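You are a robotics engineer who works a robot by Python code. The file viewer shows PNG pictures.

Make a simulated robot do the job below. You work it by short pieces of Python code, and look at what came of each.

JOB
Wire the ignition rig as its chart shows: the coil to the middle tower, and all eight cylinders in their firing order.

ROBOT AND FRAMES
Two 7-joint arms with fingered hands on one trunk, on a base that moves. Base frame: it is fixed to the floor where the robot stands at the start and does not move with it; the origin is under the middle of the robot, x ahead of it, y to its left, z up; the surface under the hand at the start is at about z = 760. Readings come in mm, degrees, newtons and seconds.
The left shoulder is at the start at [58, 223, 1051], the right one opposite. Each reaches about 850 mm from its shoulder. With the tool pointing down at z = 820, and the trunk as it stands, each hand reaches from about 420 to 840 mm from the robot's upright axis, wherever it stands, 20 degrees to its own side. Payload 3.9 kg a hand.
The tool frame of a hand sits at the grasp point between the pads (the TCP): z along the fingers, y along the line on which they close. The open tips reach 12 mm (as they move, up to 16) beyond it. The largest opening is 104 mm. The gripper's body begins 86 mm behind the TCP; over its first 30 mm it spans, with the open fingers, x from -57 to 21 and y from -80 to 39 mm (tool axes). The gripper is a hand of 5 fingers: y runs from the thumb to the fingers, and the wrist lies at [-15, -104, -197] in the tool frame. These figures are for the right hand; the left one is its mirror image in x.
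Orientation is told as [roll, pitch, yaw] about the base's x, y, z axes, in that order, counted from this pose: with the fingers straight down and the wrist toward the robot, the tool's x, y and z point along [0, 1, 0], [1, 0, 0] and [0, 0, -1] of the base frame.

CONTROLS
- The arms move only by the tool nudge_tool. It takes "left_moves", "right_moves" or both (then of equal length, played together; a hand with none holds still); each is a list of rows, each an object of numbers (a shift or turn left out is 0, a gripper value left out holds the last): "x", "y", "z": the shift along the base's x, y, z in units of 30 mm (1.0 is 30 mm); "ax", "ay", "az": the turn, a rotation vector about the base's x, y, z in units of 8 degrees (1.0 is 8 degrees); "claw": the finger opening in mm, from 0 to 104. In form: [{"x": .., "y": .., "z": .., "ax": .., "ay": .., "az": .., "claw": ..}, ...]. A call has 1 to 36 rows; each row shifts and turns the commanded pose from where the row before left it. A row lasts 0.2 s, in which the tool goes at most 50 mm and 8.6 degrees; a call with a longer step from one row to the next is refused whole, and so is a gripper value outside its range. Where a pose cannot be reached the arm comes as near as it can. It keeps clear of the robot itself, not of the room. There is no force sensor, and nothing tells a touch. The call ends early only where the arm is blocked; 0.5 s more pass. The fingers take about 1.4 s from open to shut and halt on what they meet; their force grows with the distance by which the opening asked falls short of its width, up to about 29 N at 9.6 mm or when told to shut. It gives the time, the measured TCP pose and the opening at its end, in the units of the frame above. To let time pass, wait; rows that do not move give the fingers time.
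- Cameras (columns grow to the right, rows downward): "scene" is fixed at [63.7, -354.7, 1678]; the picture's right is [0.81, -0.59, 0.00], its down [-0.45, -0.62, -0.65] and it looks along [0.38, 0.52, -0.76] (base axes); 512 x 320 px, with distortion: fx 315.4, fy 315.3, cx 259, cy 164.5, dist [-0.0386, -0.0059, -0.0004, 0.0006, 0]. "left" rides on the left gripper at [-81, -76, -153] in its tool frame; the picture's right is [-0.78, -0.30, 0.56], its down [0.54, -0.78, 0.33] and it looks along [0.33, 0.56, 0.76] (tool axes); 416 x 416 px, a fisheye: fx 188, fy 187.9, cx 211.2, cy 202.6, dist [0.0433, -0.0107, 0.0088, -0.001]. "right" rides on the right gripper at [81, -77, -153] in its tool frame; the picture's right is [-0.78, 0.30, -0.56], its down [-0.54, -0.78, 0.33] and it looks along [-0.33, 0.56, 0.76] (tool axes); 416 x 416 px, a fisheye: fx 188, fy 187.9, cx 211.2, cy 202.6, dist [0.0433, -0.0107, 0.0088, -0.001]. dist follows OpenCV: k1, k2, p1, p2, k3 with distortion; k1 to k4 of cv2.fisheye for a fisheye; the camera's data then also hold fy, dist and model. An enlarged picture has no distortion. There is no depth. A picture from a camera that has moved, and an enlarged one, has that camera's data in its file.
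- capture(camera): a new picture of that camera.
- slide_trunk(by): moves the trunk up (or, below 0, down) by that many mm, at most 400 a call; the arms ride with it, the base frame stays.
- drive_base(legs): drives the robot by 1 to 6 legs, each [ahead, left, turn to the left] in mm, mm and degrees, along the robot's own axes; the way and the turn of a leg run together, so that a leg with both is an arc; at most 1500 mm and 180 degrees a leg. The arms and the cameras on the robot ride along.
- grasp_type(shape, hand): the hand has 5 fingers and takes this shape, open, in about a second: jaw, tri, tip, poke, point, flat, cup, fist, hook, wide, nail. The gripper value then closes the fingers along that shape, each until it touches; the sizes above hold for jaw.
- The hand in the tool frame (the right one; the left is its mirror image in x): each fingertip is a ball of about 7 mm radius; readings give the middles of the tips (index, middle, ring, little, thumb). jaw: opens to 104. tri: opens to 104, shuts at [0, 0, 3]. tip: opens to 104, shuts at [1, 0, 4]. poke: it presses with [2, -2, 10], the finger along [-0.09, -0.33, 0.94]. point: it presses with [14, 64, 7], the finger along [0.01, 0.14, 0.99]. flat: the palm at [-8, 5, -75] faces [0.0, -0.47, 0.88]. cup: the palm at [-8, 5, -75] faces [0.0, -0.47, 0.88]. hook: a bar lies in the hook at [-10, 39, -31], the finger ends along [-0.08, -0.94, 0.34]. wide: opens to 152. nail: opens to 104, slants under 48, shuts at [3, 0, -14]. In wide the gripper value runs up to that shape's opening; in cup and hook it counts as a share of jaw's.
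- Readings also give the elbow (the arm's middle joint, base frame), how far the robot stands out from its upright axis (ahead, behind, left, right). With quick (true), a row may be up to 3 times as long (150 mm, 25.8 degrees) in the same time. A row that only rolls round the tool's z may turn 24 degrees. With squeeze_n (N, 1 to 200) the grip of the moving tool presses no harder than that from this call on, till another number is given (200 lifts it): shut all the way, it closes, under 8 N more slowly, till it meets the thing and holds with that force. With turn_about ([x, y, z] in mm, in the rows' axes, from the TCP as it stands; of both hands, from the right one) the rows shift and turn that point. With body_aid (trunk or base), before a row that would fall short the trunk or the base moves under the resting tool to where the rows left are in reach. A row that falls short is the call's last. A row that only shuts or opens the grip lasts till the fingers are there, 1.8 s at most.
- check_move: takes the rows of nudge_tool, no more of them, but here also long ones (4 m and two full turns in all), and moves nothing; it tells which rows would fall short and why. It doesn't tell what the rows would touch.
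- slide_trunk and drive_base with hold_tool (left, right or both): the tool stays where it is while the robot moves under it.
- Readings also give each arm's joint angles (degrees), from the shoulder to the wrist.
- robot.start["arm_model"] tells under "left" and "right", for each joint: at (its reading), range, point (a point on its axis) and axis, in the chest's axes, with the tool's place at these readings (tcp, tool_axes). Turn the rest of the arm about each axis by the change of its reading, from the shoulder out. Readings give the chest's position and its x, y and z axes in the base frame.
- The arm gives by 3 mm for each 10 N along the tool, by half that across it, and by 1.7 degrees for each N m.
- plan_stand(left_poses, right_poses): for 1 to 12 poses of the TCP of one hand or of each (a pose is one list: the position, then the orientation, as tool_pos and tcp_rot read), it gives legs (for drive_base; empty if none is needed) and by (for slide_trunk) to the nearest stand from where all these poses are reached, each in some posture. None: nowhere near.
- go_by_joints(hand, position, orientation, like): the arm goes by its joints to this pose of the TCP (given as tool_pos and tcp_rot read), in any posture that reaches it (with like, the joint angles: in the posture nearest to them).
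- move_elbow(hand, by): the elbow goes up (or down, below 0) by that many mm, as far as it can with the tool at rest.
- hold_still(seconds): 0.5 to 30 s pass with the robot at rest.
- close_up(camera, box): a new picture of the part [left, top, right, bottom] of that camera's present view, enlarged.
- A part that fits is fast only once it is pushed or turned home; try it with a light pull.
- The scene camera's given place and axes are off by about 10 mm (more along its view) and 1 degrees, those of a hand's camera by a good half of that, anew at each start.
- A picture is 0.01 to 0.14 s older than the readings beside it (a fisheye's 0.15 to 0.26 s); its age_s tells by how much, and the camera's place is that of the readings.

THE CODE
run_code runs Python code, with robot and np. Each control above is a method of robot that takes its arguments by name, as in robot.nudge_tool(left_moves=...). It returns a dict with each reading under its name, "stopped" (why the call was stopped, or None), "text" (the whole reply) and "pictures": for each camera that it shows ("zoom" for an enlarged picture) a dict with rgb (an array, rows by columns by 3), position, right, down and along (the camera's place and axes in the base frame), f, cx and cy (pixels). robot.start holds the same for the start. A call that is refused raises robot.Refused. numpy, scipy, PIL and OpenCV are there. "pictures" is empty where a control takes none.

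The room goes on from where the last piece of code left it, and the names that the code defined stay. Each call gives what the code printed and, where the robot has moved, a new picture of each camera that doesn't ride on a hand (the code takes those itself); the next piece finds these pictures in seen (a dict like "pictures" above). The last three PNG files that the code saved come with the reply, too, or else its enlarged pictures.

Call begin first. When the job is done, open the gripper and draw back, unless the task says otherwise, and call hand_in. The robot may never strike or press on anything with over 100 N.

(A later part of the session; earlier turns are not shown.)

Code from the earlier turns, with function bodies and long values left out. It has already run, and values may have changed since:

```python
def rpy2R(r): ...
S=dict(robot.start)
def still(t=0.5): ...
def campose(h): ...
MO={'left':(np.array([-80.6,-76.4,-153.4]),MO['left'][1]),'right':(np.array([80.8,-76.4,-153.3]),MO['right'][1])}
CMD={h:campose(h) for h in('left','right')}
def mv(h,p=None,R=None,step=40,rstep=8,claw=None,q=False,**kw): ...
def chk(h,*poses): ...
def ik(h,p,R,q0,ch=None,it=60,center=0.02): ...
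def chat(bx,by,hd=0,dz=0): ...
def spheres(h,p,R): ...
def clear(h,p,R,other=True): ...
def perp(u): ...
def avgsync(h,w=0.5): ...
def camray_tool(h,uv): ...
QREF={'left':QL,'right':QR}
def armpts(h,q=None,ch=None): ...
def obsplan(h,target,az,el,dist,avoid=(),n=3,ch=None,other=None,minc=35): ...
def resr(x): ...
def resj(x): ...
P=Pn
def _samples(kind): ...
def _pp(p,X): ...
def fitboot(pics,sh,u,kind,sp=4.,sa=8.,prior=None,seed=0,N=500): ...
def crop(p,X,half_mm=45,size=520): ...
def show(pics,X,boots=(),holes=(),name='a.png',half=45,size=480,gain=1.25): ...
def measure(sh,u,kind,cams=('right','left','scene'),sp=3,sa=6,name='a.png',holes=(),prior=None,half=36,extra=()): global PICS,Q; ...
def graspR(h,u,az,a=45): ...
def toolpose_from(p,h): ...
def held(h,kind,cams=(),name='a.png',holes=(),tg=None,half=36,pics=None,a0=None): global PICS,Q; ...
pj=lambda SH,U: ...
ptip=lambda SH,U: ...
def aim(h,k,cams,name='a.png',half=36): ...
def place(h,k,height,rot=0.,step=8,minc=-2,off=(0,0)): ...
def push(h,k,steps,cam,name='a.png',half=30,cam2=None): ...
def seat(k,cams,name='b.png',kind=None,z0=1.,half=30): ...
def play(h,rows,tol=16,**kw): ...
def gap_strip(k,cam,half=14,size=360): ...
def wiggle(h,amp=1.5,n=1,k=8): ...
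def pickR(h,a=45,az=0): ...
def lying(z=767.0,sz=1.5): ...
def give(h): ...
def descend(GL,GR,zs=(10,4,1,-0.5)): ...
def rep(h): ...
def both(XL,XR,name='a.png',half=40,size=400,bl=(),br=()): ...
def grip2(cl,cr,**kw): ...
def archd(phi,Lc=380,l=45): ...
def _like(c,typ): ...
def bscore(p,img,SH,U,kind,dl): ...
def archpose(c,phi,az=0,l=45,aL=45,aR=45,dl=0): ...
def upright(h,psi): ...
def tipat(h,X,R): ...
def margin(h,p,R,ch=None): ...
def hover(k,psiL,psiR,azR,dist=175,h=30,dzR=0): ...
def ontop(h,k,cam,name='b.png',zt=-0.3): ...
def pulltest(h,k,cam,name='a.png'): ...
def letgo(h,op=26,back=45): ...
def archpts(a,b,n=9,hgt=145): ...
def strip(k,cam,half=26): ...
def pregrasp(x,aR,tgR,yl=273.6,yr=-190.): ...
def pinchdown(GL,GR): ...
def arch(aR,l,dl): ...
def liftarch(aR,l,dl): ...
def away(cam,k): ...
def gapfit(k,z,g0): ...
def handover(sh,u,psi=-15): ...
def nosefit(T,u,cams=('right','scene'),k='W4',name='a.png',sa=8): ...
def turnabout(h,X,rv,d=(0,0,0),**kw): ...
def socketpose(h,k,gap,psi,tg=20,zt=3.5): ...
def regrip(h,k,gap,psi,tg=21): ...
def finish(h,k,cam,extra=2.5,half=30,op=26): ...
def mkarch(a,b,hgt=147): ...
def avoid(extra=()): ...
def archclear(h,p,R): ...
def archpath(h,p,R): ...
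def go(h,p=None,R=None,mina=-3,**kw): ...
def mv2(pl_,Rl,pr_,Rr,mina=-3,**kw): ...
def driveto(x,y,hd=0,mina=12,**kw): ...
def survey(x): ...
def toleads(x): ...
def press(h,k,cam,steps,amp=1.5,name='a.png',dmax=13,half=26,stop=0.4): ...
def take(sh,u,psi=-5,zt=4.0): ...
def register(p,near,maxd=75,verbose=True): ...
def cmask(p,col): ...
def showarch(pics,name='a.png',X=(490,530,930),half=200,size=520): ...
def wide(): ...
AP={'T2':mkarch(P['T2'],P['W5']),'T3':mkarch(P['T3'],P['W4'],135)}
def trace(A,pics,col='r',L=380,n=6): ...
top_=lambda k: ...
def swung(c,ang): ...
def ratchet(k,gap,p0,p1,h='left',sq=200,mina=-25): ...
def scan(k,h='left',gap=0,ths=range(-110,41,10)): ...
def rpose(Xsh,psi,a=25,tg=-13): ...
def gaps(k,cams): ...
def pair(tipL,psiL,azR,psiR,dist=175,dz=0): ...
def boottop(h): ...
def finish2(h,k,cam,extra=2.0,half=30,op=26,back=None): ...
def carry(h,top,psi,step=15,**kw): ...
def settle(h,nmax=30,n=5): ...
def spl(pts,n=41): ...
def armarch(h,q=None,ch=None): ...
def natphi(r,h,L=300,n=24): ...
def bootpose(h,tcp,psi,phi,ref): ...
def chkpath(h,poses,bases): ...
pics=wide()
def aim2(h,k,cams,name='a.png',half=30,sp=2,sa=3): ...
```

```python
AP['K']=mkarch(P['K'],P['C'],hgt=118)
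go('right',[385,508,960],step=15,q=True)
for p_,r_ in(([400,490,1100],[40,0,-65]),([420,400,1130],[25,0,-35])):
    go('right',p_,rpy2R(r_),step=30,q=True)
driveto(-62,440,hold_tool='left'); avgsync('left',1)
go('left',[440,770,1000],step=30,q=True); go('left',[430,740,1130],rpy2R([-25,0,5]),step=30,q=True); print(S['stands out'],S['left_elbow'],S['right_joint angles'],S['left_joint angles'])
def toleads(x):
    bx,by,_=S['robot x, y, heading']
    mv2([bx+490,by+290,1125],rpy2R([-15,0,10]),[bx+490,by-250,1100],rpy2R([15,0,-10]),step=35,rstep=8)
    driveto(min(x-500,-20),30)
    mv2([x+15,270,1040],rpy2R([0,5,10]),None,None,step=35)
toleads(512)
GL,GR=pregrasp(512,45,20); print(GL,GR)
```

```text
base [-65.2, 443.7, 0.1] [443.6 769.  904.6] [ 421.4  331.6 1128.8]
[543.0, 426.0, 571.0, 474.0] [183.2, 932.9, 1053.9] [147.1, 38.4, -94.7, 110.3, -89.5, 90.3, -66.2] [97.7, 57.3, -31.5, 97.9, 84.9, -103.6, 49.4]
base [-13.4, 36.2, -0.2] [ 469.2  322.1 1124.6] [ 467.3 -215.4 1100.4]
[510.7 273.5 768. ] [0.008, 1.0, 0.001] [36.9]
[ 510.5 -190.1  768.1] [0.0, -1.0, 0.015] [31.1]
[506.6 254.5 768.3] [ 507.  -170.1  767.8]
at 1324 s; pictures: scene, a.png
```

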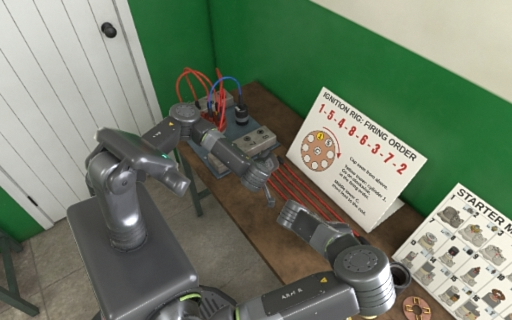

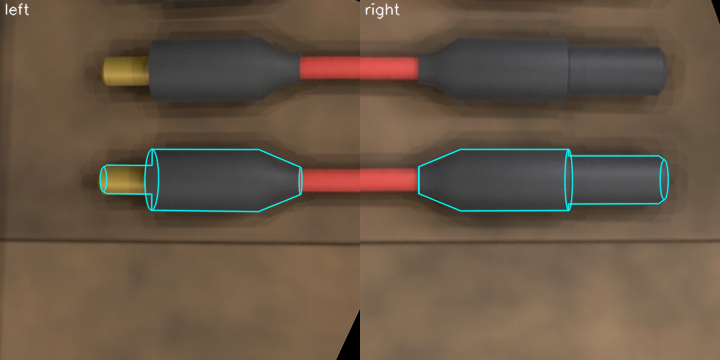

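```python
print(armarch('left'),S['left_elbow'],armpts('left').round()[3:].tolist())
GL,GR=pinchdown(GL,GR); print(armarch('left'))
```

```text
(58, 'T2') [321.3, 416.0, 1003.3] [[320.0, 414.0, 1003.0], [339.0, 342.0, 990.0], [359.0, 270.0, 977.0], [378.0, 198.0, 964.0], [398.0, 126.0, 951.0]]
12 [0.7 3.7 1. ] [-0.5 -0.1  1.5] [0.0, 18.9, 4.1] [-0.8, 18.3, 4.0]
6 [-0.4  1.9  0.6] [ 0.  -0.9  0.7] [0.0, 18.9, 4.1] [-0.8, 18.3, 4.0]
5 [0.8 1.  1.6] [-0.9 -1.4  0.4] [0.2, 19.6, 4.4] [-0.4, 18.7, 3.1]
2.5 [1.3 1.6 0.4] [-0.4 -1.1  0.7] [-0.3, 18.6, 4.0] [-0.5, 18.3, 4.2]
-1.5 [-0.2  2.1  2. ] [-0.1 -0.5  0.3] [-0.3, 18.6, 4.0] [0.5, 15.3, 2.9]
(56, 'T2')
at 1332 s; pictures: scene, c.png
```

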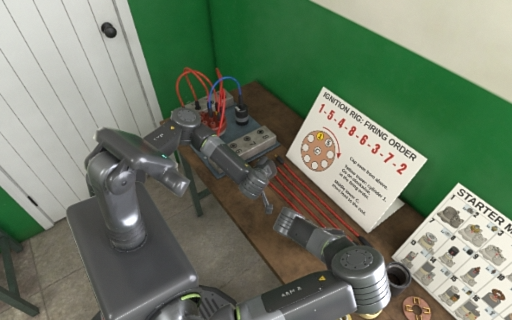

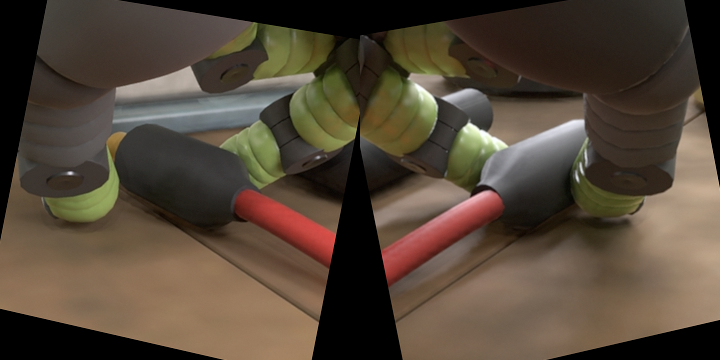

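```python
liftarch(45,45,0); print(armarch('left'))
```

```text
open 12.6 15.4
left held a=44.9 side=-3.0 grip=15.8 axis pt [-0.7  1.2  2.7] sh [419.8 161.4 983.8] u [-0.055, 0.036, -0.998] [22.6, 37.7]
right held a=45.7 side=0.3 grip=18.4 axis pt [-1.5 -1.3  0.6] sh [418.4 -23.8 983.2] u [0.005, -0.024, -1.0] [28.0, 39.0]
12.4 17.3
(159, 'T2')
at 1343 s; pictures: scene, a.png
```

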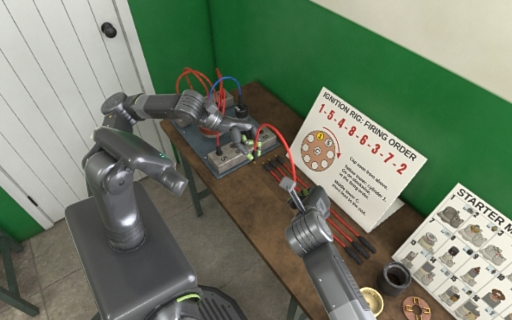

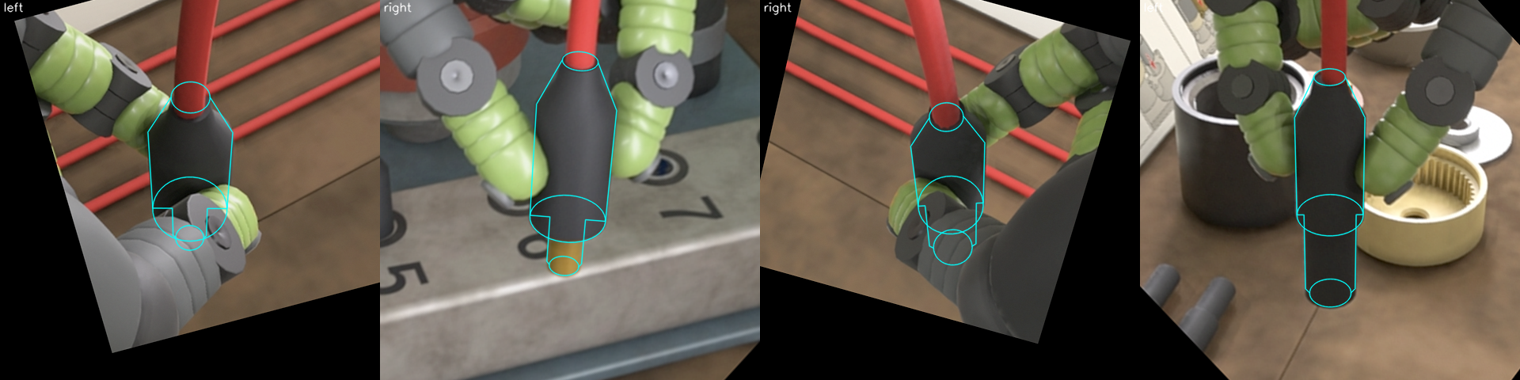

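```python
for i in range(4):
    still(1.0); print(S['left_opening'],S['right_opening'],S['right_fingertips'][0],S['right_fingertips'][4])
held('right','plug',['left','scene'],a0=45,half=36); held('left','pin',['right','scene'],a0=45,half=36,name='b.png')
```

```text
12.4 17.2 [1.3, 12.7, 2.3] [-0.7, -14.3, 1.6]
12.4 17.0 [1.0, 13.1, 3.0] [1.3, -14.1, 2.1]
12.4 17.0 [1.0, 13.1, 3.0] [1.3, -14.1, 2.1]
12.4 17.0 [1.0, 13.1, 3.0] [0.7, -14.4, 2.3]
right held a=44.9 side=-1.9 grip=18.8 axis pt [-1.5 -1.1  0.5] sh [417.9 -24.1 982.8] u [-0.034, -0.038, -0.999] [23.7, 42.0, 15.4]
left held a=45.2 side=-4.5 grip=15.6 axis pt [-0.8  0.7  2.8] sh [419.  161.  984.1] u [-0.08, 0.03, -0.996] [20.9, 36.0, 24.0]
at 1347 s; pictures: scene, a.png, b.png
```

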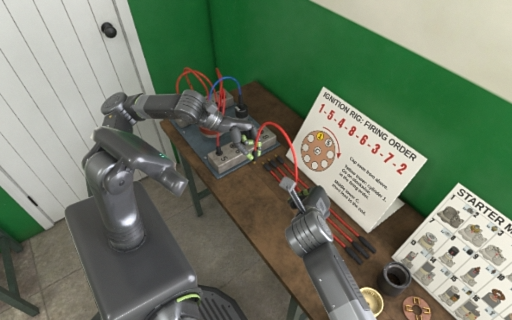

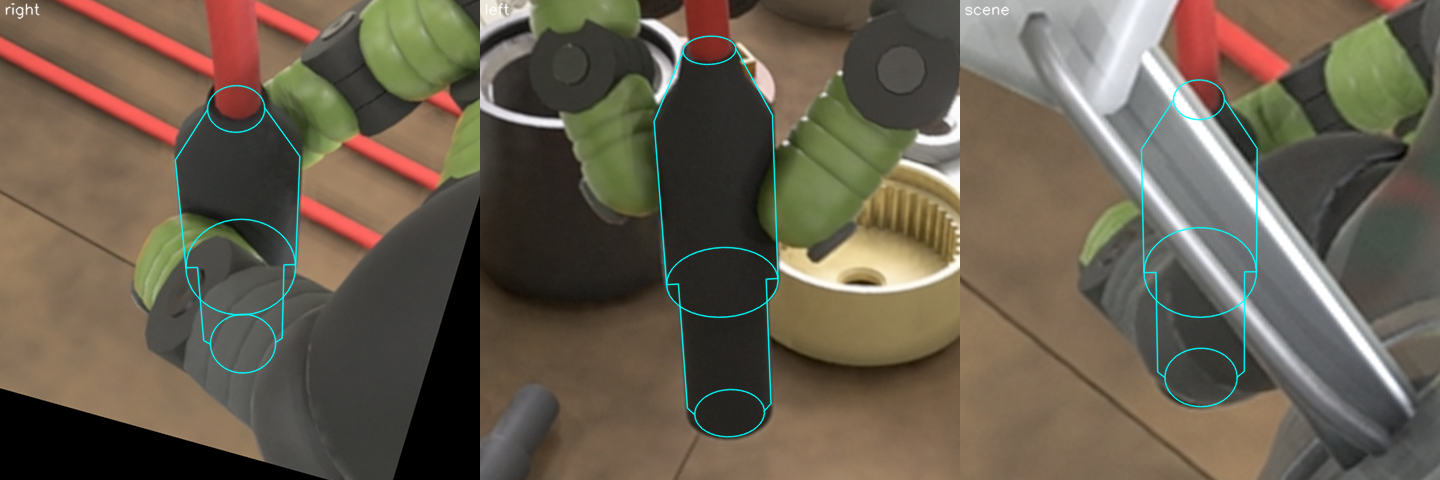

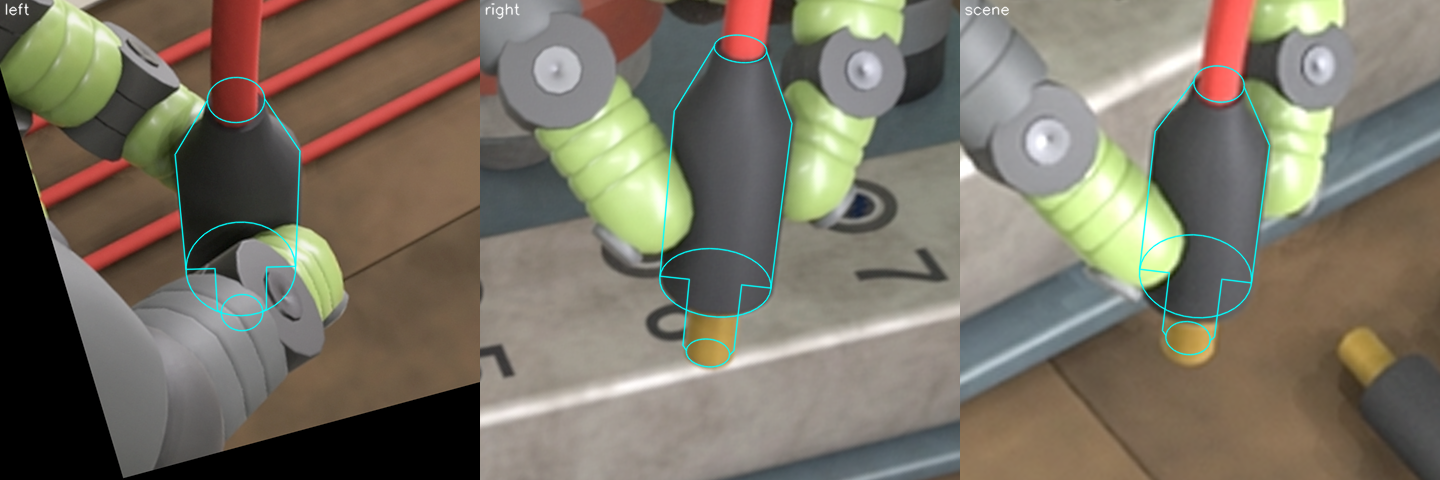

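```python
def carcheck(tipL,az,dist,dz):
    a=np.array(tipL,float)+[0,0,14]; b=a+[dist*np.cos(np.radians(az)),dist*np.sin(np.radians(az)),dz]; A=mkarch(a,b)
    A=np.vstack([np.array(tipL,float)+[[0,0,0],[0,0,25]],A,b+[[0,0,10],[0,0,-27]]])
    return min((round(np.linalg.norm(A[:,None]-B[None],axis=2).min()-6),k) for k,B in AP.items())
def chkpair(wps,base):
    svL,svR=CMD['left'],CMD['right']; prev=None
    try:
        for w in wps:
            pL,RL,pR,RR=pair(*w); o=[]
            for h,p,R in(('left',pL,RL),('right',pR,RR)):
                q,e,m,pts=ik(h,p,R,QREF[h],chat(*base),it=50); o.append((p.round().tolist(),archpath(h,p,R) if prev else archclear(h,p,R)[0],round(e),round(m),armarch(h,q,chat(*base)))); CMD[h]=(p,R)
            cc=min(carcheck(*[np.array(prev[i])*(1-t)+np.array(w[i])*t for i in(0,2,4,5)]) for t in np.linspace(0,1,8)) if prev else None
            print(w,'\n    ',o[0],'\n    ',o[1],'cable',cc); prev=w
    finally: CMD['left'],CMD['right']=svL,svR
W=[([375,385,1065],10,-80,0,178,0),([385,530,1065],45,-55,0,178,10),([385,555,990],70,-42,0,185,50),([425,562,925],72,-48,0,180,60),(P['T7']+[-3,0,15],72,-55,0,178,55)]
chkpair(W,(-125,250))
```

```text
([375, 385, 1065], 10, -80, 0, 178, 0) 
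     ([374.0, 387.0, 1096.0], (97, 'index', 'T2'), 0, 23, (237, 'T1')) 
     ([407.0, 210.0, 1099.0], (190, 'index', 'T2'), 0, 37, (377, 'T2')) cable None
([385, 530, 1065], 45, -55, 0, 178, 10) 
     ([383.0, 531.0, 1096.0], (95, 'index', 'T2'), 0, 18, (270, 'T1')) 
     ([488.0, 385.0, 1109.0], (72, 'thumb', 'T2'), 0, 34, (237, 'T2')) cable (41, 'T2')
([385, 555, 990], 70, -42, 0, 185, 50) 
     ([382.0, 555.0, 1021.0], (66, 'index', 'T8'), 0, 10, (240, 'T1')) 
     ([524.0, 432.0, 1074.0], (33, 'thumb', 'T2'), 0, 24, (174, 'T2')) cable (27, 'T2')
([425, 562, 925], 72, -48, 0, 180, 60) 
     ([422.0, 562.0, 956.0], (30, 'indexK', 'T1'), 0, 16, (185, 'T1')) 
     ([546.0, 429.0, 1019.0], (23, 'thumb', 'T2'), 0, 24, (129, 'T2')) cable (31, 'T2')
(array([452.2, 566.6, 885.5]), 72, -55, 0, 178, 55) 
     ([450.0, 567.0, 916.0], (21, 'palm', 'T1'), 0, 20, (153, 'T1')) 
     ([555.0, 421.0, 975.0], (23, 'thumbK', 'T2'), 0, 25, (103, 'T2')) cable (11, 'T8')
at 1347 s; pictures: none, as the robot has not moved
```

```python
mv2(CMD['left'][0]+[55,0,95],None,CMD['right'][0]+[55,0,95],None,step=20)
driveto(-125,250)
for w in W[:3]: mv2(*pair(*w),step=18,rstep=5)
still(0.5); print(S['left_opening'],S['right_opening'],S['left_joint angles'],S['right_joint angles'])
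held('left','pin',['right'],a0=45,half=40,name='b.png'); held('right','plug',['left'],a0=45,half=44)
pics=wide(); showarch(pics,X=(470,500,1030),half=200,name='c.png')
```

```text
base [-127.2, 239.8, -0.1] [ 364.6  376.4 1097.9] [ 364.6  188.5 1098.4]
12.1 16.9 [91.2, 65.6, -59.6, 133.1, 41.7, -106.1, 132.2] [115.0, 1.1, -87.2, 59.1, -97.9, 46.1, -99.1]
left held a=46.7 side=1.8 grip=16.6 axis pt [-0.1 -1.4  2.2] sh [ 384.3  555.2 1002.3] u [0.058, 0.096, -0.994] [18.5, 25.1]
right held a=45.2 side=-1.6 grip=18.5 axis pt [-0.9  1.1  1.1] sh [ 523.2  431.6 1053.6] u [0.005, 0.006, -1.0] [23.7, 37.6]
at 1359 s; pictures: scene, b.png, a.png, c.png
```

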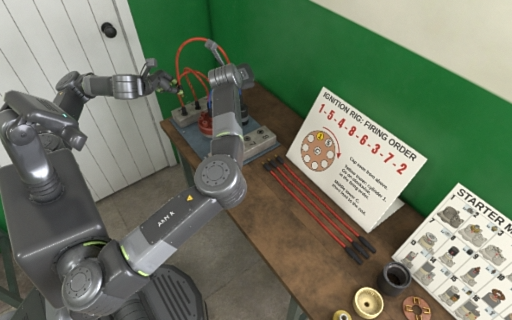

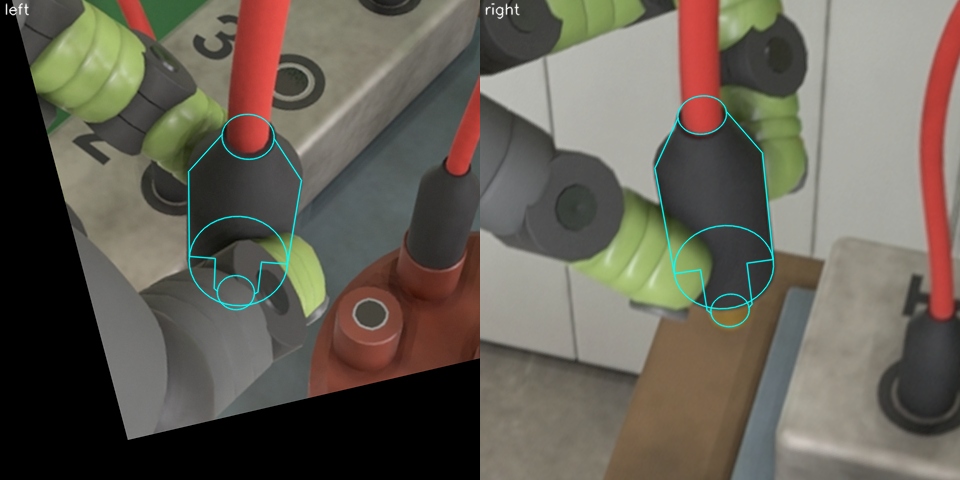

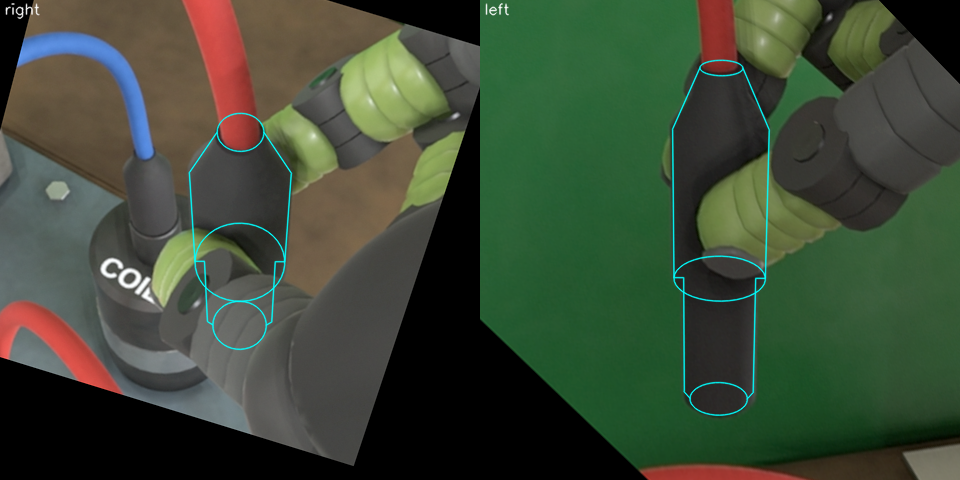

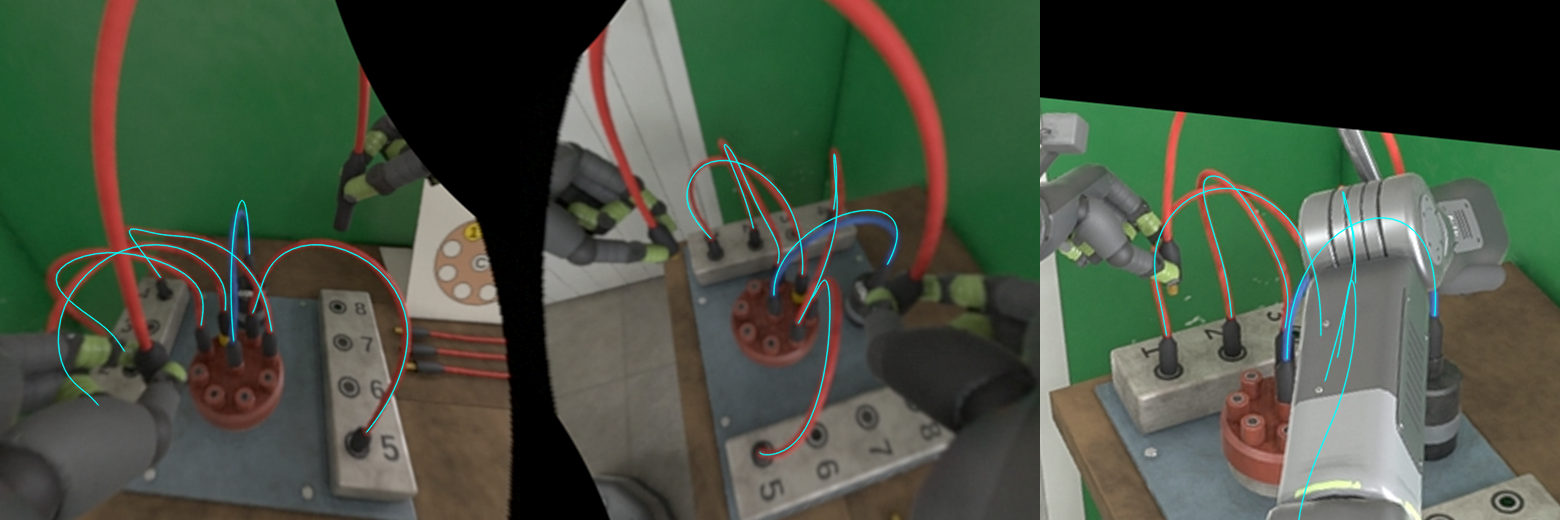

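```python
for w in W[3:]: mv2(*pair(*w),step=12,rstep=4,minc=8)
settle('left',n=3); aim('left','T7',['right','scene'],half=36); print(S['left_opening'],S['right_opening'])
```

```text
thumb x [-1.6, -1.6, -1.6]
  reg right ['T5', 'T6', 'T7'] [0.5 0.4 0.2]
  reg scene ['T5', 'T6', 'T7'] [0.1 0.1 0.2]
left held a=48.2 side=-2.6 grip=17.7 axis pt [-0.2 -1.4  2.2] sh [452.1 567.  899.8] u [0.002, -0.081, -0.997] [9.5, 35.0, 23.2]
  tip-hole [-3.1 -0.8 15.4] tilt [ 0.1 -4.6]
12.6 16.9
at 1365 s; pictures: scene, a.png
```

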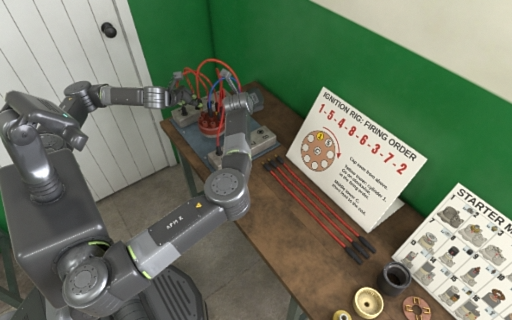

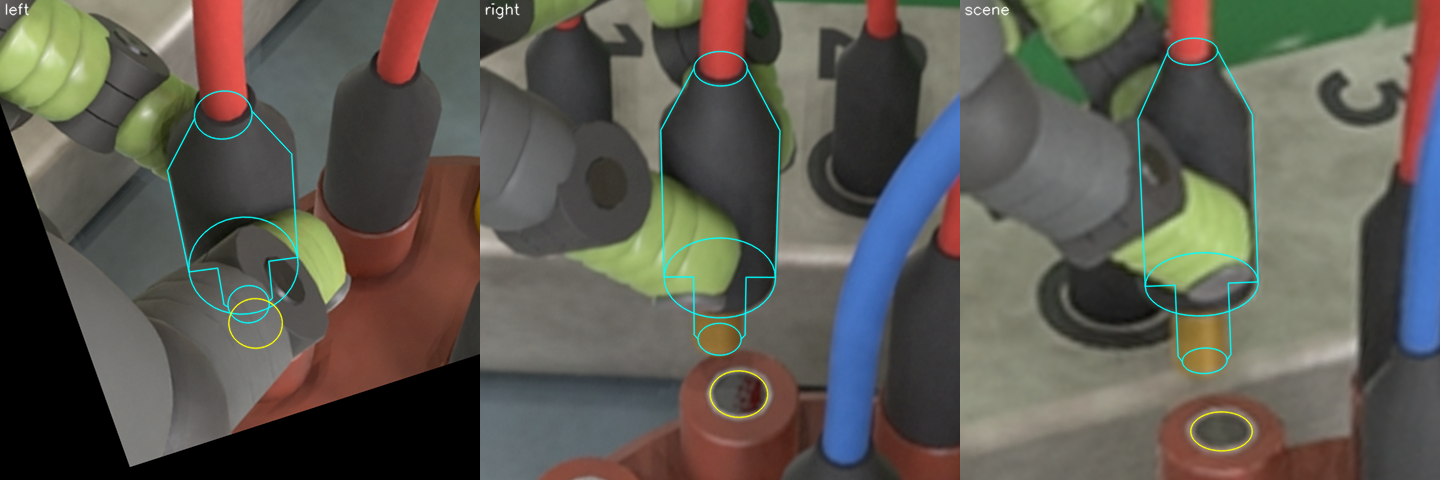

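```python
aim2('left','T7',['right','scene'],name='b.png')
place('left','T7',4,rot=0.6,step=4); settle('left',n=3); aim('left','T7',['right','scene'],half=26,name='b.png'); aim2('left','T7',['right','scene'],half=22)
```

```text
tip-hole [-3.1 -0.3 14.8] tilt [ 0.2 -5. ] [35.6, 25.3] open 12.6
thumb x [-1.6, -1.6, -1.6]
  reg right ['T5', 'T6'] [0.5 0.7 0.4]
  reg scene ['T5', 'T6', 'T7'] [-0.   0.1  0.1]
left held a=48.2 side=-3.3 grip=16.6 axis pt [-1.1 -0.2  3. ] sh [455.1 566.6 888. ] u [-0.004, -0.04, -0.999] [16.6, 33.5, 28.7]
  tip-hole [-0.2 -0.5  3.6] tilt [-0.3 -2.3]
  tip-hole [-0.1 -0.9  3.7] tilt [-0.2 -2.7] [35.1, 28.2] open 12.6
at 1368 s; pictures: scene, b.png, a.png
```

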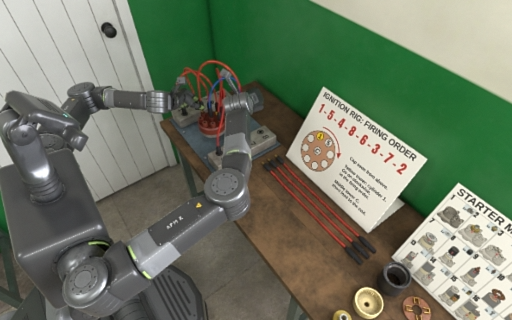

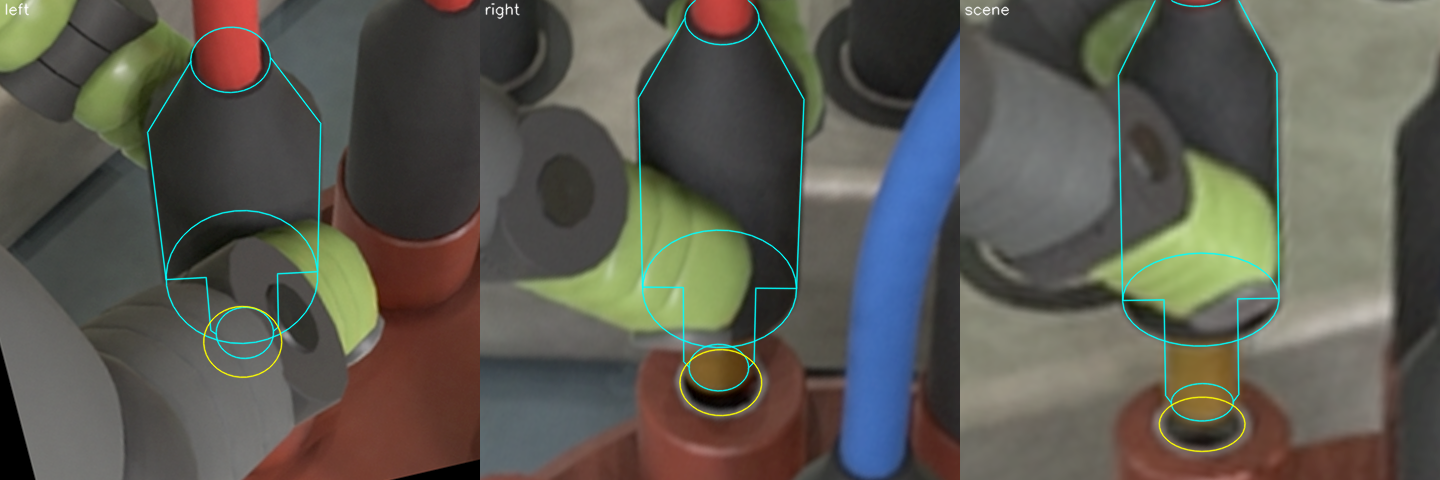

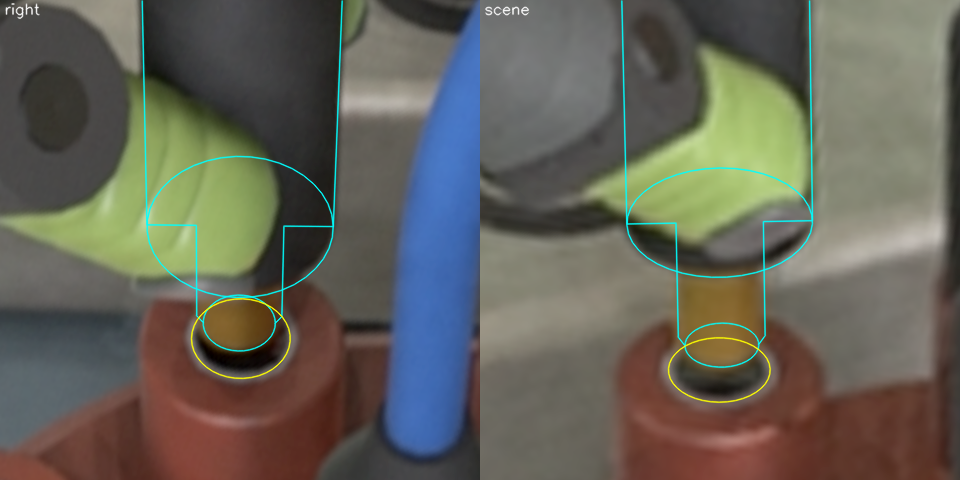

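```python
mv('left',CMD['left'][0]+[0.2,1.1,0],step=3,q=True); press('left','T7','scene',[3,3,3],amp=0,stop=-9)
```

```text
cmd tip 0.7 give [-1.2  1.3  0.2] gap 15.9 tilt [0.9 0.4] 22.2 open 12.6
  cmd tip -2.3 give [-0.6  0.6 -0.2] gap 13.8 tilt [1.2 1.8] 22.3 open 12.6
  cmd tip -5.3 give [-0.2  0.9  1.4] gap 12.0 tilt [0.4 1.4] 22.0 open 12.6
at 1372 s; pictures: scene, a.png
```

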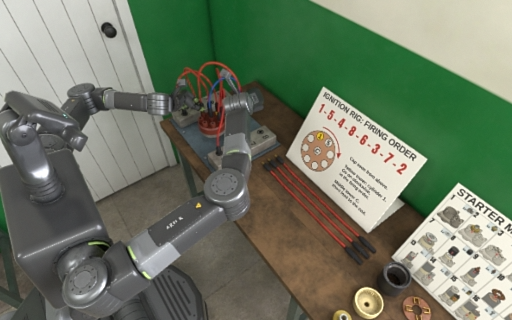

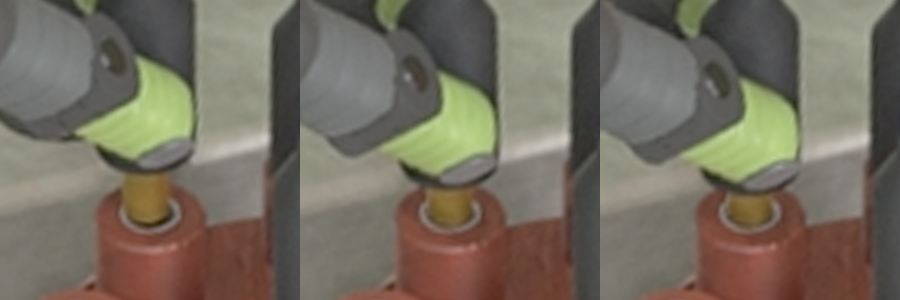

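```python
press('left','T7','scene',[4,5,4,3,3],amp=1.2,stop=0.5,dmax=10.5)
```

```text
cmd tip -9.3 give [-0.4  0.8  1.6] gap 8.0 tilt [0.  1.5] 23.4 open 12.6
  cmd tip -14.3 give [-0.8 -0.3  4.4] gap 6.2 tilt [-0.1  1.3] 22.5 open 12.6
  cmd tip -18.3 give [-0.8  0.3  6.2] gap 4.5 tilt [-0.1  1.1] 21.3 open 12.7
  cmd tip -21.3 give [-0.8  0.4  6.5] gap 1.2 tilt [-0.   1.2] 20.7 open 12.6
  cmd tip -24.3 give [-0.9  0.7  8.4] gap 0.6 tilt [0.2 1.8] 19.3 open 13.1
at 1388 s; pictures: scene, a.png
```

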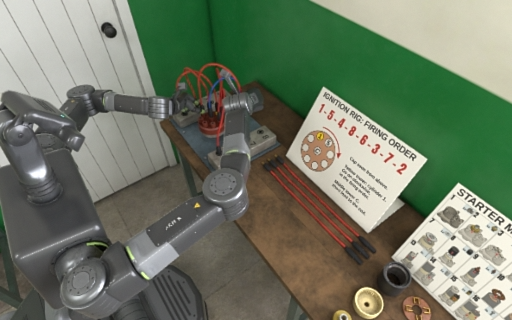

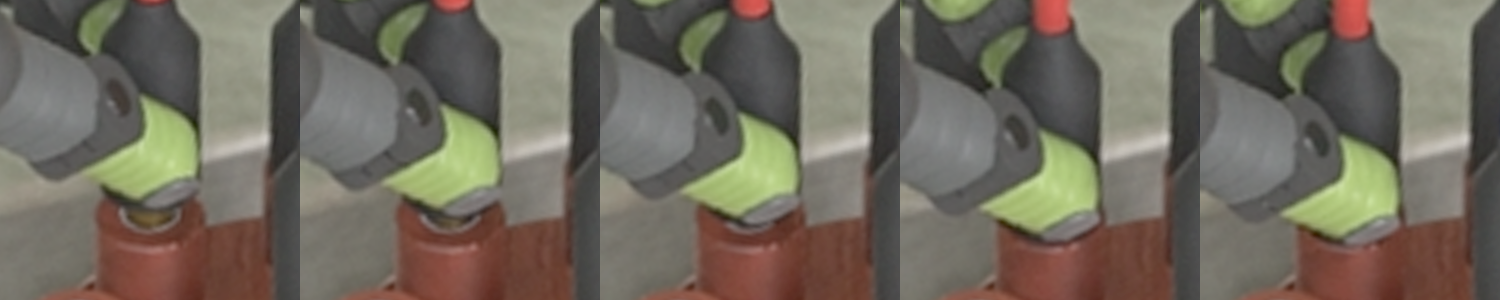

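```python
finish2('left','T7','scene',extra=1.0,op=26,back=[-42,8,22])
gaps('T7',['right','scene'])
o=obsplan('left',P['W7']+[0,0,10],178,28,330,avoid=avoid(),ch=chat(-100,300),other=socketpose('right','W7',20,10,19))
for ps in(-10,0,10,20):
    p,R=socketpose('right','W7',10,ps,19); print(ps,archclear('right',p,R)[0],[ (margin('right',p,R,chat(*b))) for b in((-127,240),(-100,300),(-100,380))])
```

```text
cmd tip -25.3 give [-0.9  0.7  9.4] gap 0.7 tilt [0.3 1.9] 19.6 open 13.1
  cmd tip -15.4 give [-0.3  0.   0.5] gap 0.8 tilt [0.2 2. ] 20.6 open 13.0
  cmd tip -11.9 give [-0.6 -0.6 -2.2] gap 0.8 tilt [0.3 1.9] 21.2 open 12.5
  cmd tip -14.4 give [-0.7 -0.6  0.1] gap 0.7 tilt [0.5 1.8] 21.2 open 12.4
left open 24.8 [[-0.5, 19.7, 4.1], [7.6, -3.0, -52.0], [0.3, -20.9, 2.7]]
T7 right [ 0.1  0.  -0.3] 32.3
T7 scene [-0.  -0.1  0.9] 31.2
  obs 178 28 [384.8 454.5 857.8] [-80.8  18.   96.8] margin 16 clear 40 (262, 300)
  obs 178 28 [380.2 278.7 907.7] [-109.1   45.3   35.5] margin 13 clear 49 (222, 115)
  obs 178 28 [387.9 449.4 858.9] [-71.   -3.3  75.7] margin 12 clear 36 (282, 260)
-10 (10, 'camera', 'T2') [29, 24, 28]
0 (25, 'camera', 'T2') [30, 39, 46]
10 (39, 'camera', 'T2') [28, 41, 39]
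20 (54, 'camera', 'T2') [14, 22, 16]
at 1395 s; pictures: scene, a.png
```

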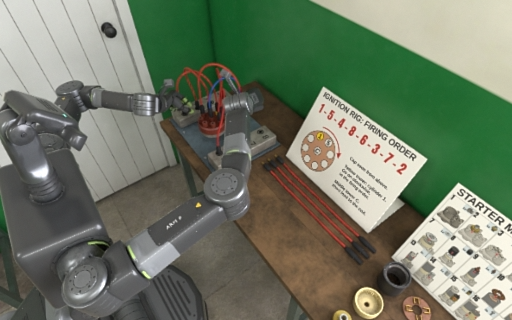

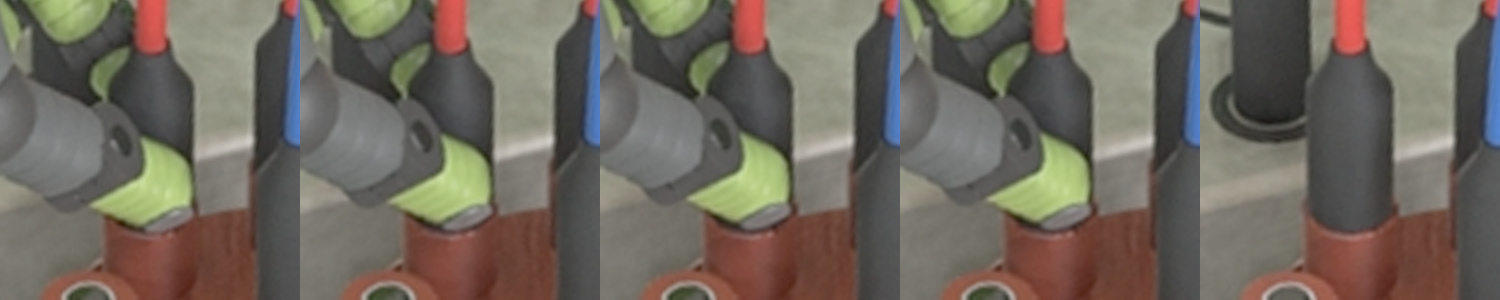

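```python
def camview(h,p,R,X):
    c=p+R@MO[h][0]; v=np.array(X)-c; vt=R.T@v; ax=camray_tool(h,(211,203)); ang=np.degrees(np.arccos(vt@ax/np.linalg.norm(vt)))
    Y,r=spheres(h,p,R); Y=Y[:-1];r=r[:-1]; e=v/np.linalg.norm(v); t=np.clip((Y-c)@e,0,None); occ=(np.linalg.norm(c+t[:,None]*e-Y,axis=1)-r).min()
    return 'cam',c.round().tolist(),'az %.0f el %.0f d %.0f offaxis %.0f selfocc %.0f'%(np.degrees(np.arctan2(v[1],v[0])),np.degrees(np.arctan2(-v[2],np.hypot(*v[:2]))),np.linalg.norm(v),ang,occ)
for p_,r_ in(([385,500,880],[-60,0,60]),([385,520,880],[-65,0,45]),([375,520,850],[-65,0,35]),([380,480,850],[-65,0,45]),([380,460,850],[-60,0,55])):
    p,R=np.array(p_,float),rpy2R(r_); print(p_,r_,camview('left',p,R,P['W7']),archclear('left',p,R)[0],clear('left',p,R)[0],chk('left',(np.array([375,565,915.]),CMD['left'][1]),(p,R))[:70])
```

```text
[385, 500, 880] [-60, 0, 60] ('cam', [267.0, 480.0, 1027.0], 'az -18 el 36 d 360 offaxis 29 selfocc 47') (61, 'index', 'bootC') (15, 'index', 'cap') every row is in reach
[385, 520, 880] [-65, 0, 45] ('cam', [257.0, 540.0, 1018.0], 'az -28 el 32 d 383 offaxis 24 selfocc 47') (51, 'index', 'bootT7') (11, 'index', 'cap') every row is in reach
[375, 520, 850] [-65, 0, 35] ('cam', [252.0, 562.0, 988.0], 'az -31 el 27 d 381 offaxis 21 selfocc 47') (55, 'indexK', 'bootT7') (18, 'index', 'cap') every row is in reach
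[380, 480, 850] [-65, 0, 45] ('cam', [252.0, 500.0, 988.0], 'az -21 el 29 d 357 offaxis 20 selfocc 47') (66, 'indexK', 'bootT7') (23, 'index', 'cap') every row is in reach
[380, 460, 850] [-60, 0, 55] ('cam', [260.0, 451.0, 997.0], 'az -13 el 32 d 342 offaxis 23 selfocc 47') (55, 'thumb', 'bootW5') (34, 'index', 'cap') every row is in reach
at 1395 s; pictures: scene
```

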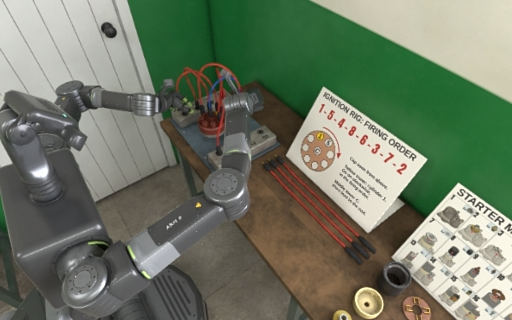

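```python
go('left',[375,565,915],step=20,q=True); go('left',[376,480,850],rpy2R([-65,0,45]),step=20,q=True)
carry('right',[550,402,945],3,step=8); settle('right',n=3); held('right','plug',['left'],a0=45,half=44,name='b.png')
carry('right',list(P['W7'][:2])+[815.3+68.5+14],3,step=6); settle('right',n=3); aim('right','W7',['left','scene'],half=44,name='b.png'); print(S['right_opening'])
pics=wide(); showarch(pics,X=(490,480,950),half=170)
```

```text
thumb x [0.4, 0.4, 0.4]
right held a=44.1 side=-0.6 grip=17.7 axis pt [-1.  1.  1.] sh [549.9 401.3 903.7] u [0.02, -0.02, -1.0] [22.1, 37.5]
thumb x [0.4, 0.4, 0.4]
  reg left ['W7', 'W8'] [-0.   0.4 -0.3]
  reg scene ['W6'] [-0. -0. -0.]
right held a=43.0 side=2.4 grip=18.8 axis pt [-1.2  0.9  0.6] sh [544.5 387.2 857.5] u [0.06, -0.021, -0.998] [16.7, 32.1, 18.1]
  tip-hole [ 2.8 -1.  15.2] tilt [ 3.4 -1.2]
16.9
at 1405 s; pictures: scene, b.png, a.png
```

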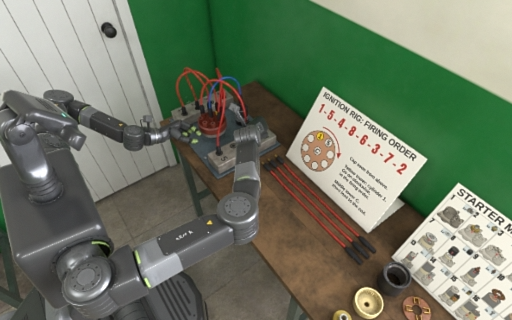

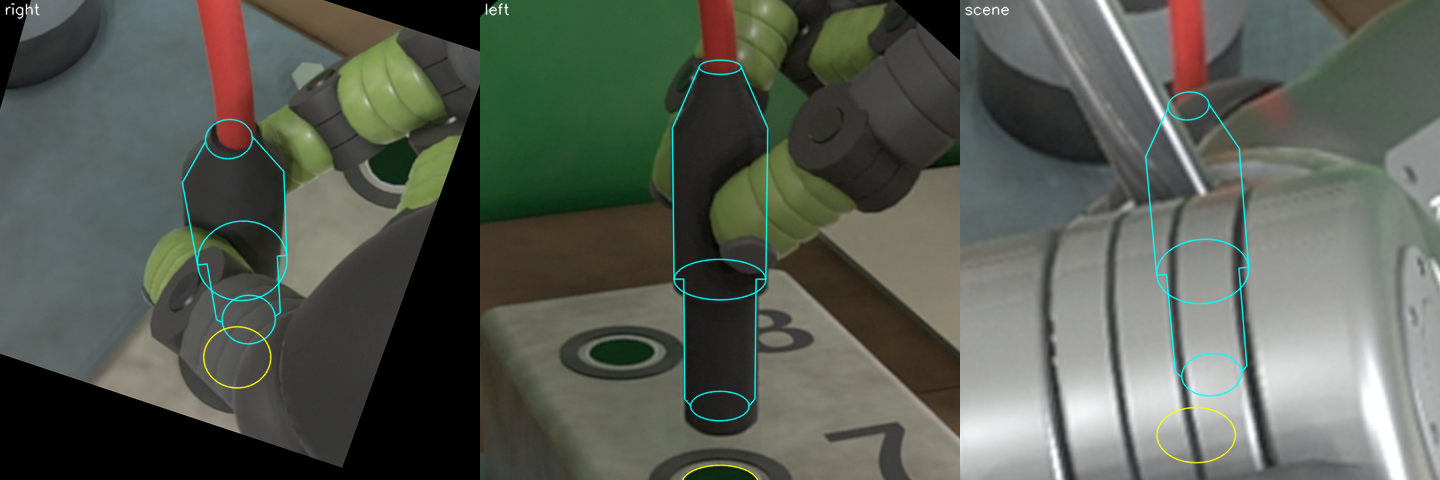

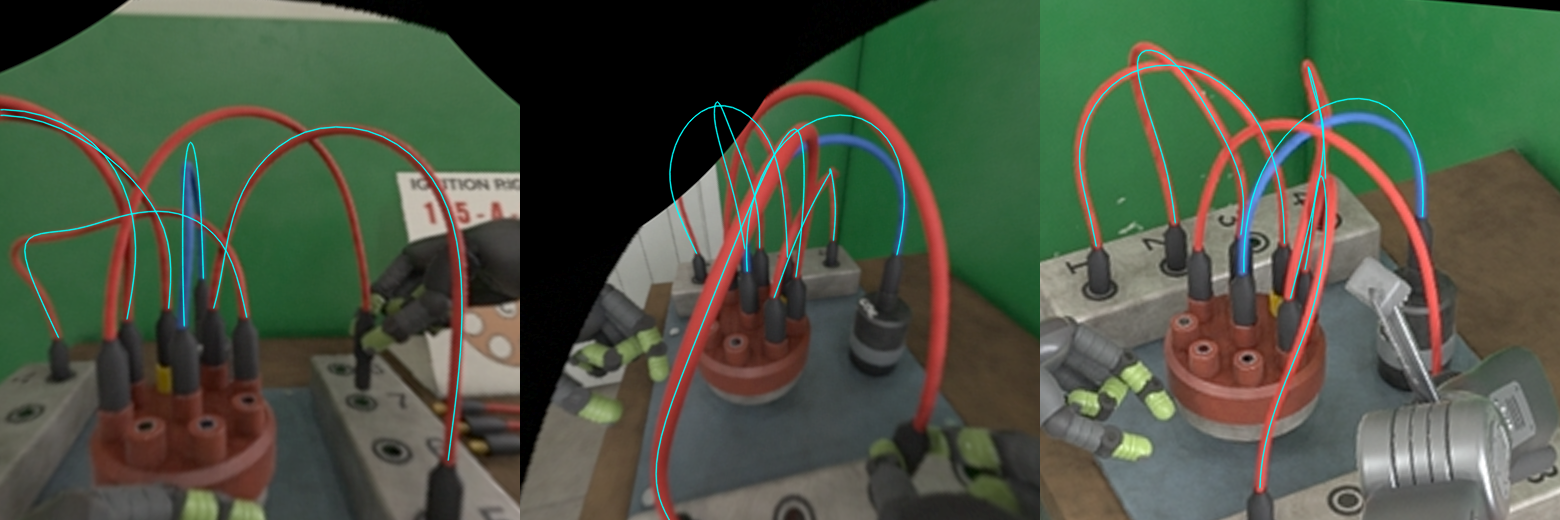

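```python
aim('right','W7',['left'],half=44,name='b.png'); place('right','W7',4,rot=0.5,step=4); settle('right',n=3); aim('right','W7',['left'],half=40)
```

```text
reg left ['W7', 'W8'] [-0.1  0.3 -0.3]
right held a=44.6 side=-2.7 grip=19.5 axis pt [-1.2  0.4  0.8] sh [542.2 387.9 856.7] u [-0.031, 0.004, -1.0] [24.3, 40.0]
  tip-hole [-1.9  0.4 14.3] tilt [-1.8  0.2]
thumb x [0.5, 0.5, 0.5]
  reg left ['W6', 'W7'] [-0.1  0.2 -0.4]
right held a=44.8 side=-3.9 grip=17.7 axis pt [-1.4 -0.7  0.6] sh [542.6 387.4 847.9] u [-0.04, 0.009, -0.999] [25.6, 32.3]
  tip-hole [-1.8  0.   5.5] tilt [-2.3  0.5]
at 1408 s; pictures: scene, b.png, a.png
```

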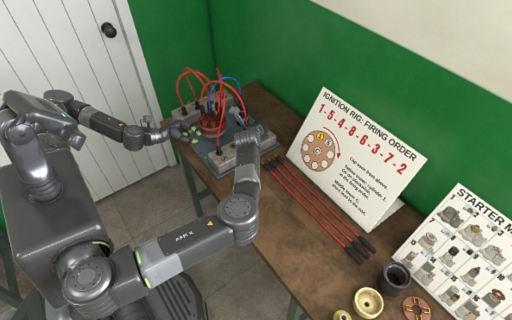

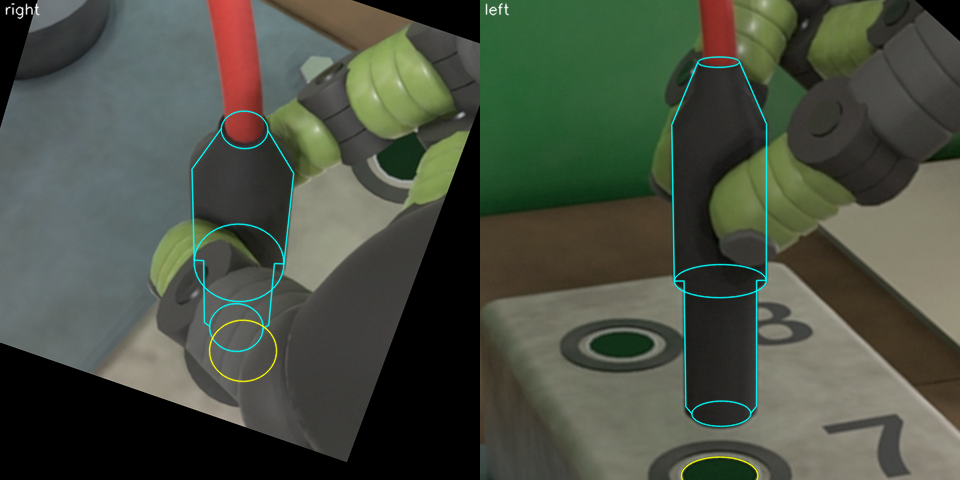

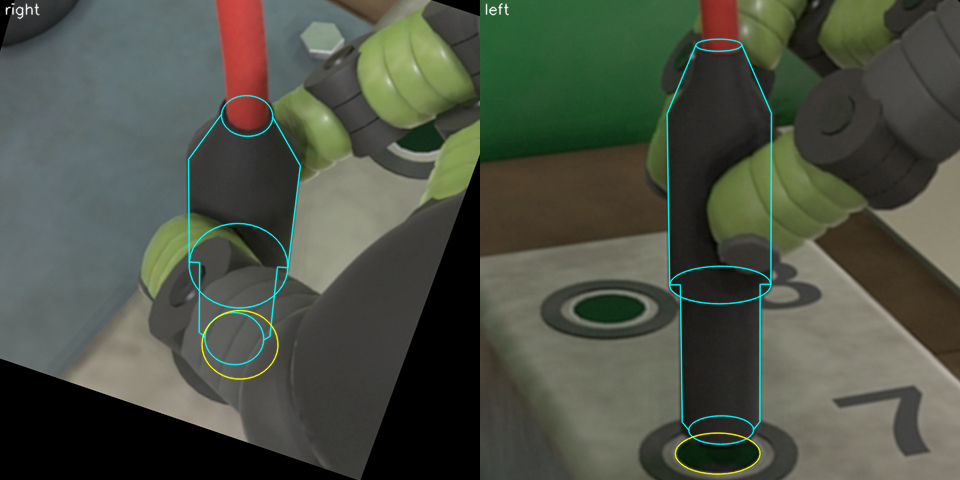

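```python
place('right','W7',3,step=3); press('right','W7','left',[0,4,4,5],amp=0,stop=-9,half=36)
```

```text
cmd tip 3.0 give [ 1.6 -0.8  0.9] gap 29.5 tilt [-0.4 -0. ] 21.1 open 17.0
  cmd tip -1.0 give [ 0.4 -1.   1.7] gap 26.1 tilt [-0.2 -0.1] 21.0 open 16.5
  cmd tip -5.0 give [-0.2 -0.2  1.2] gap 20.9 tilt [-0.4 -1.6] 22.4 open 16.8
  cmd tip -10.0 give [-0.7  0.3  2.5] gap 17.9 tilt [-0.5 -0.7] 22.5 open 15.2
at 1414 s; pictures: scene, a.png
```

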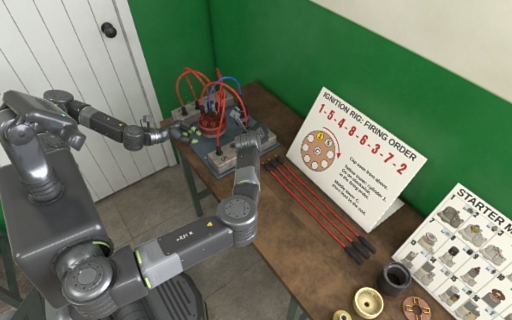

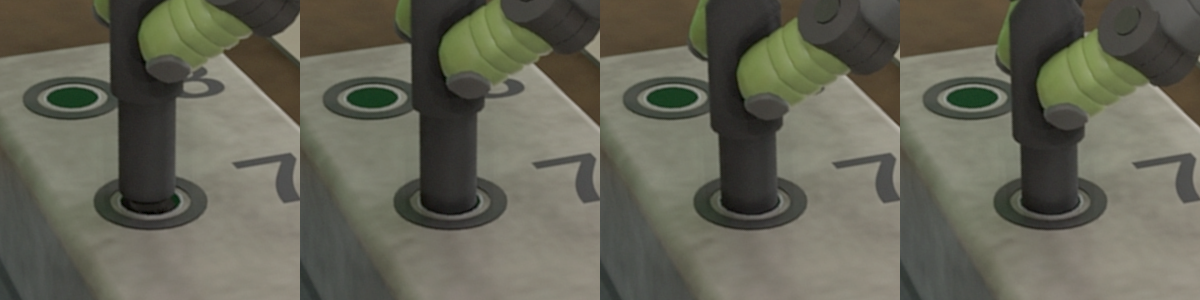

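```python
press('right','W7','left',[7,6,5,4,3,3],amp=1.2,stop=0.9,half=30,dmax=11)
```

```text
cmd tip -17.0 give [-0.2 -0.6  2.1] gap 11.0 tilt [-0.1  0.3] 23.9 open 14.9
  cmd tip -23.0 give [-0.3  0.3  5.4] gap 9.3 tilt [-0.3 -1. ] 24.9 open 15.4
  cmd tip -28.0 give [-0.8 -0.6  9. ] gap 6.8 tilt [-0.2 -0. ] 23.0 open 15.7
  cmd tip -32.0 give [0.4 0.  6.6] gap 1.2 tilt [-0.1 -0.4] 22.4 open 15.6
  cmd tip -35.0 give [-1.2 -0.6  8.1] gap -0.6 tilt [ 0.8 -0.3] 22.1 open 15.6
at 1430 s; pictures: scene, a.png
```

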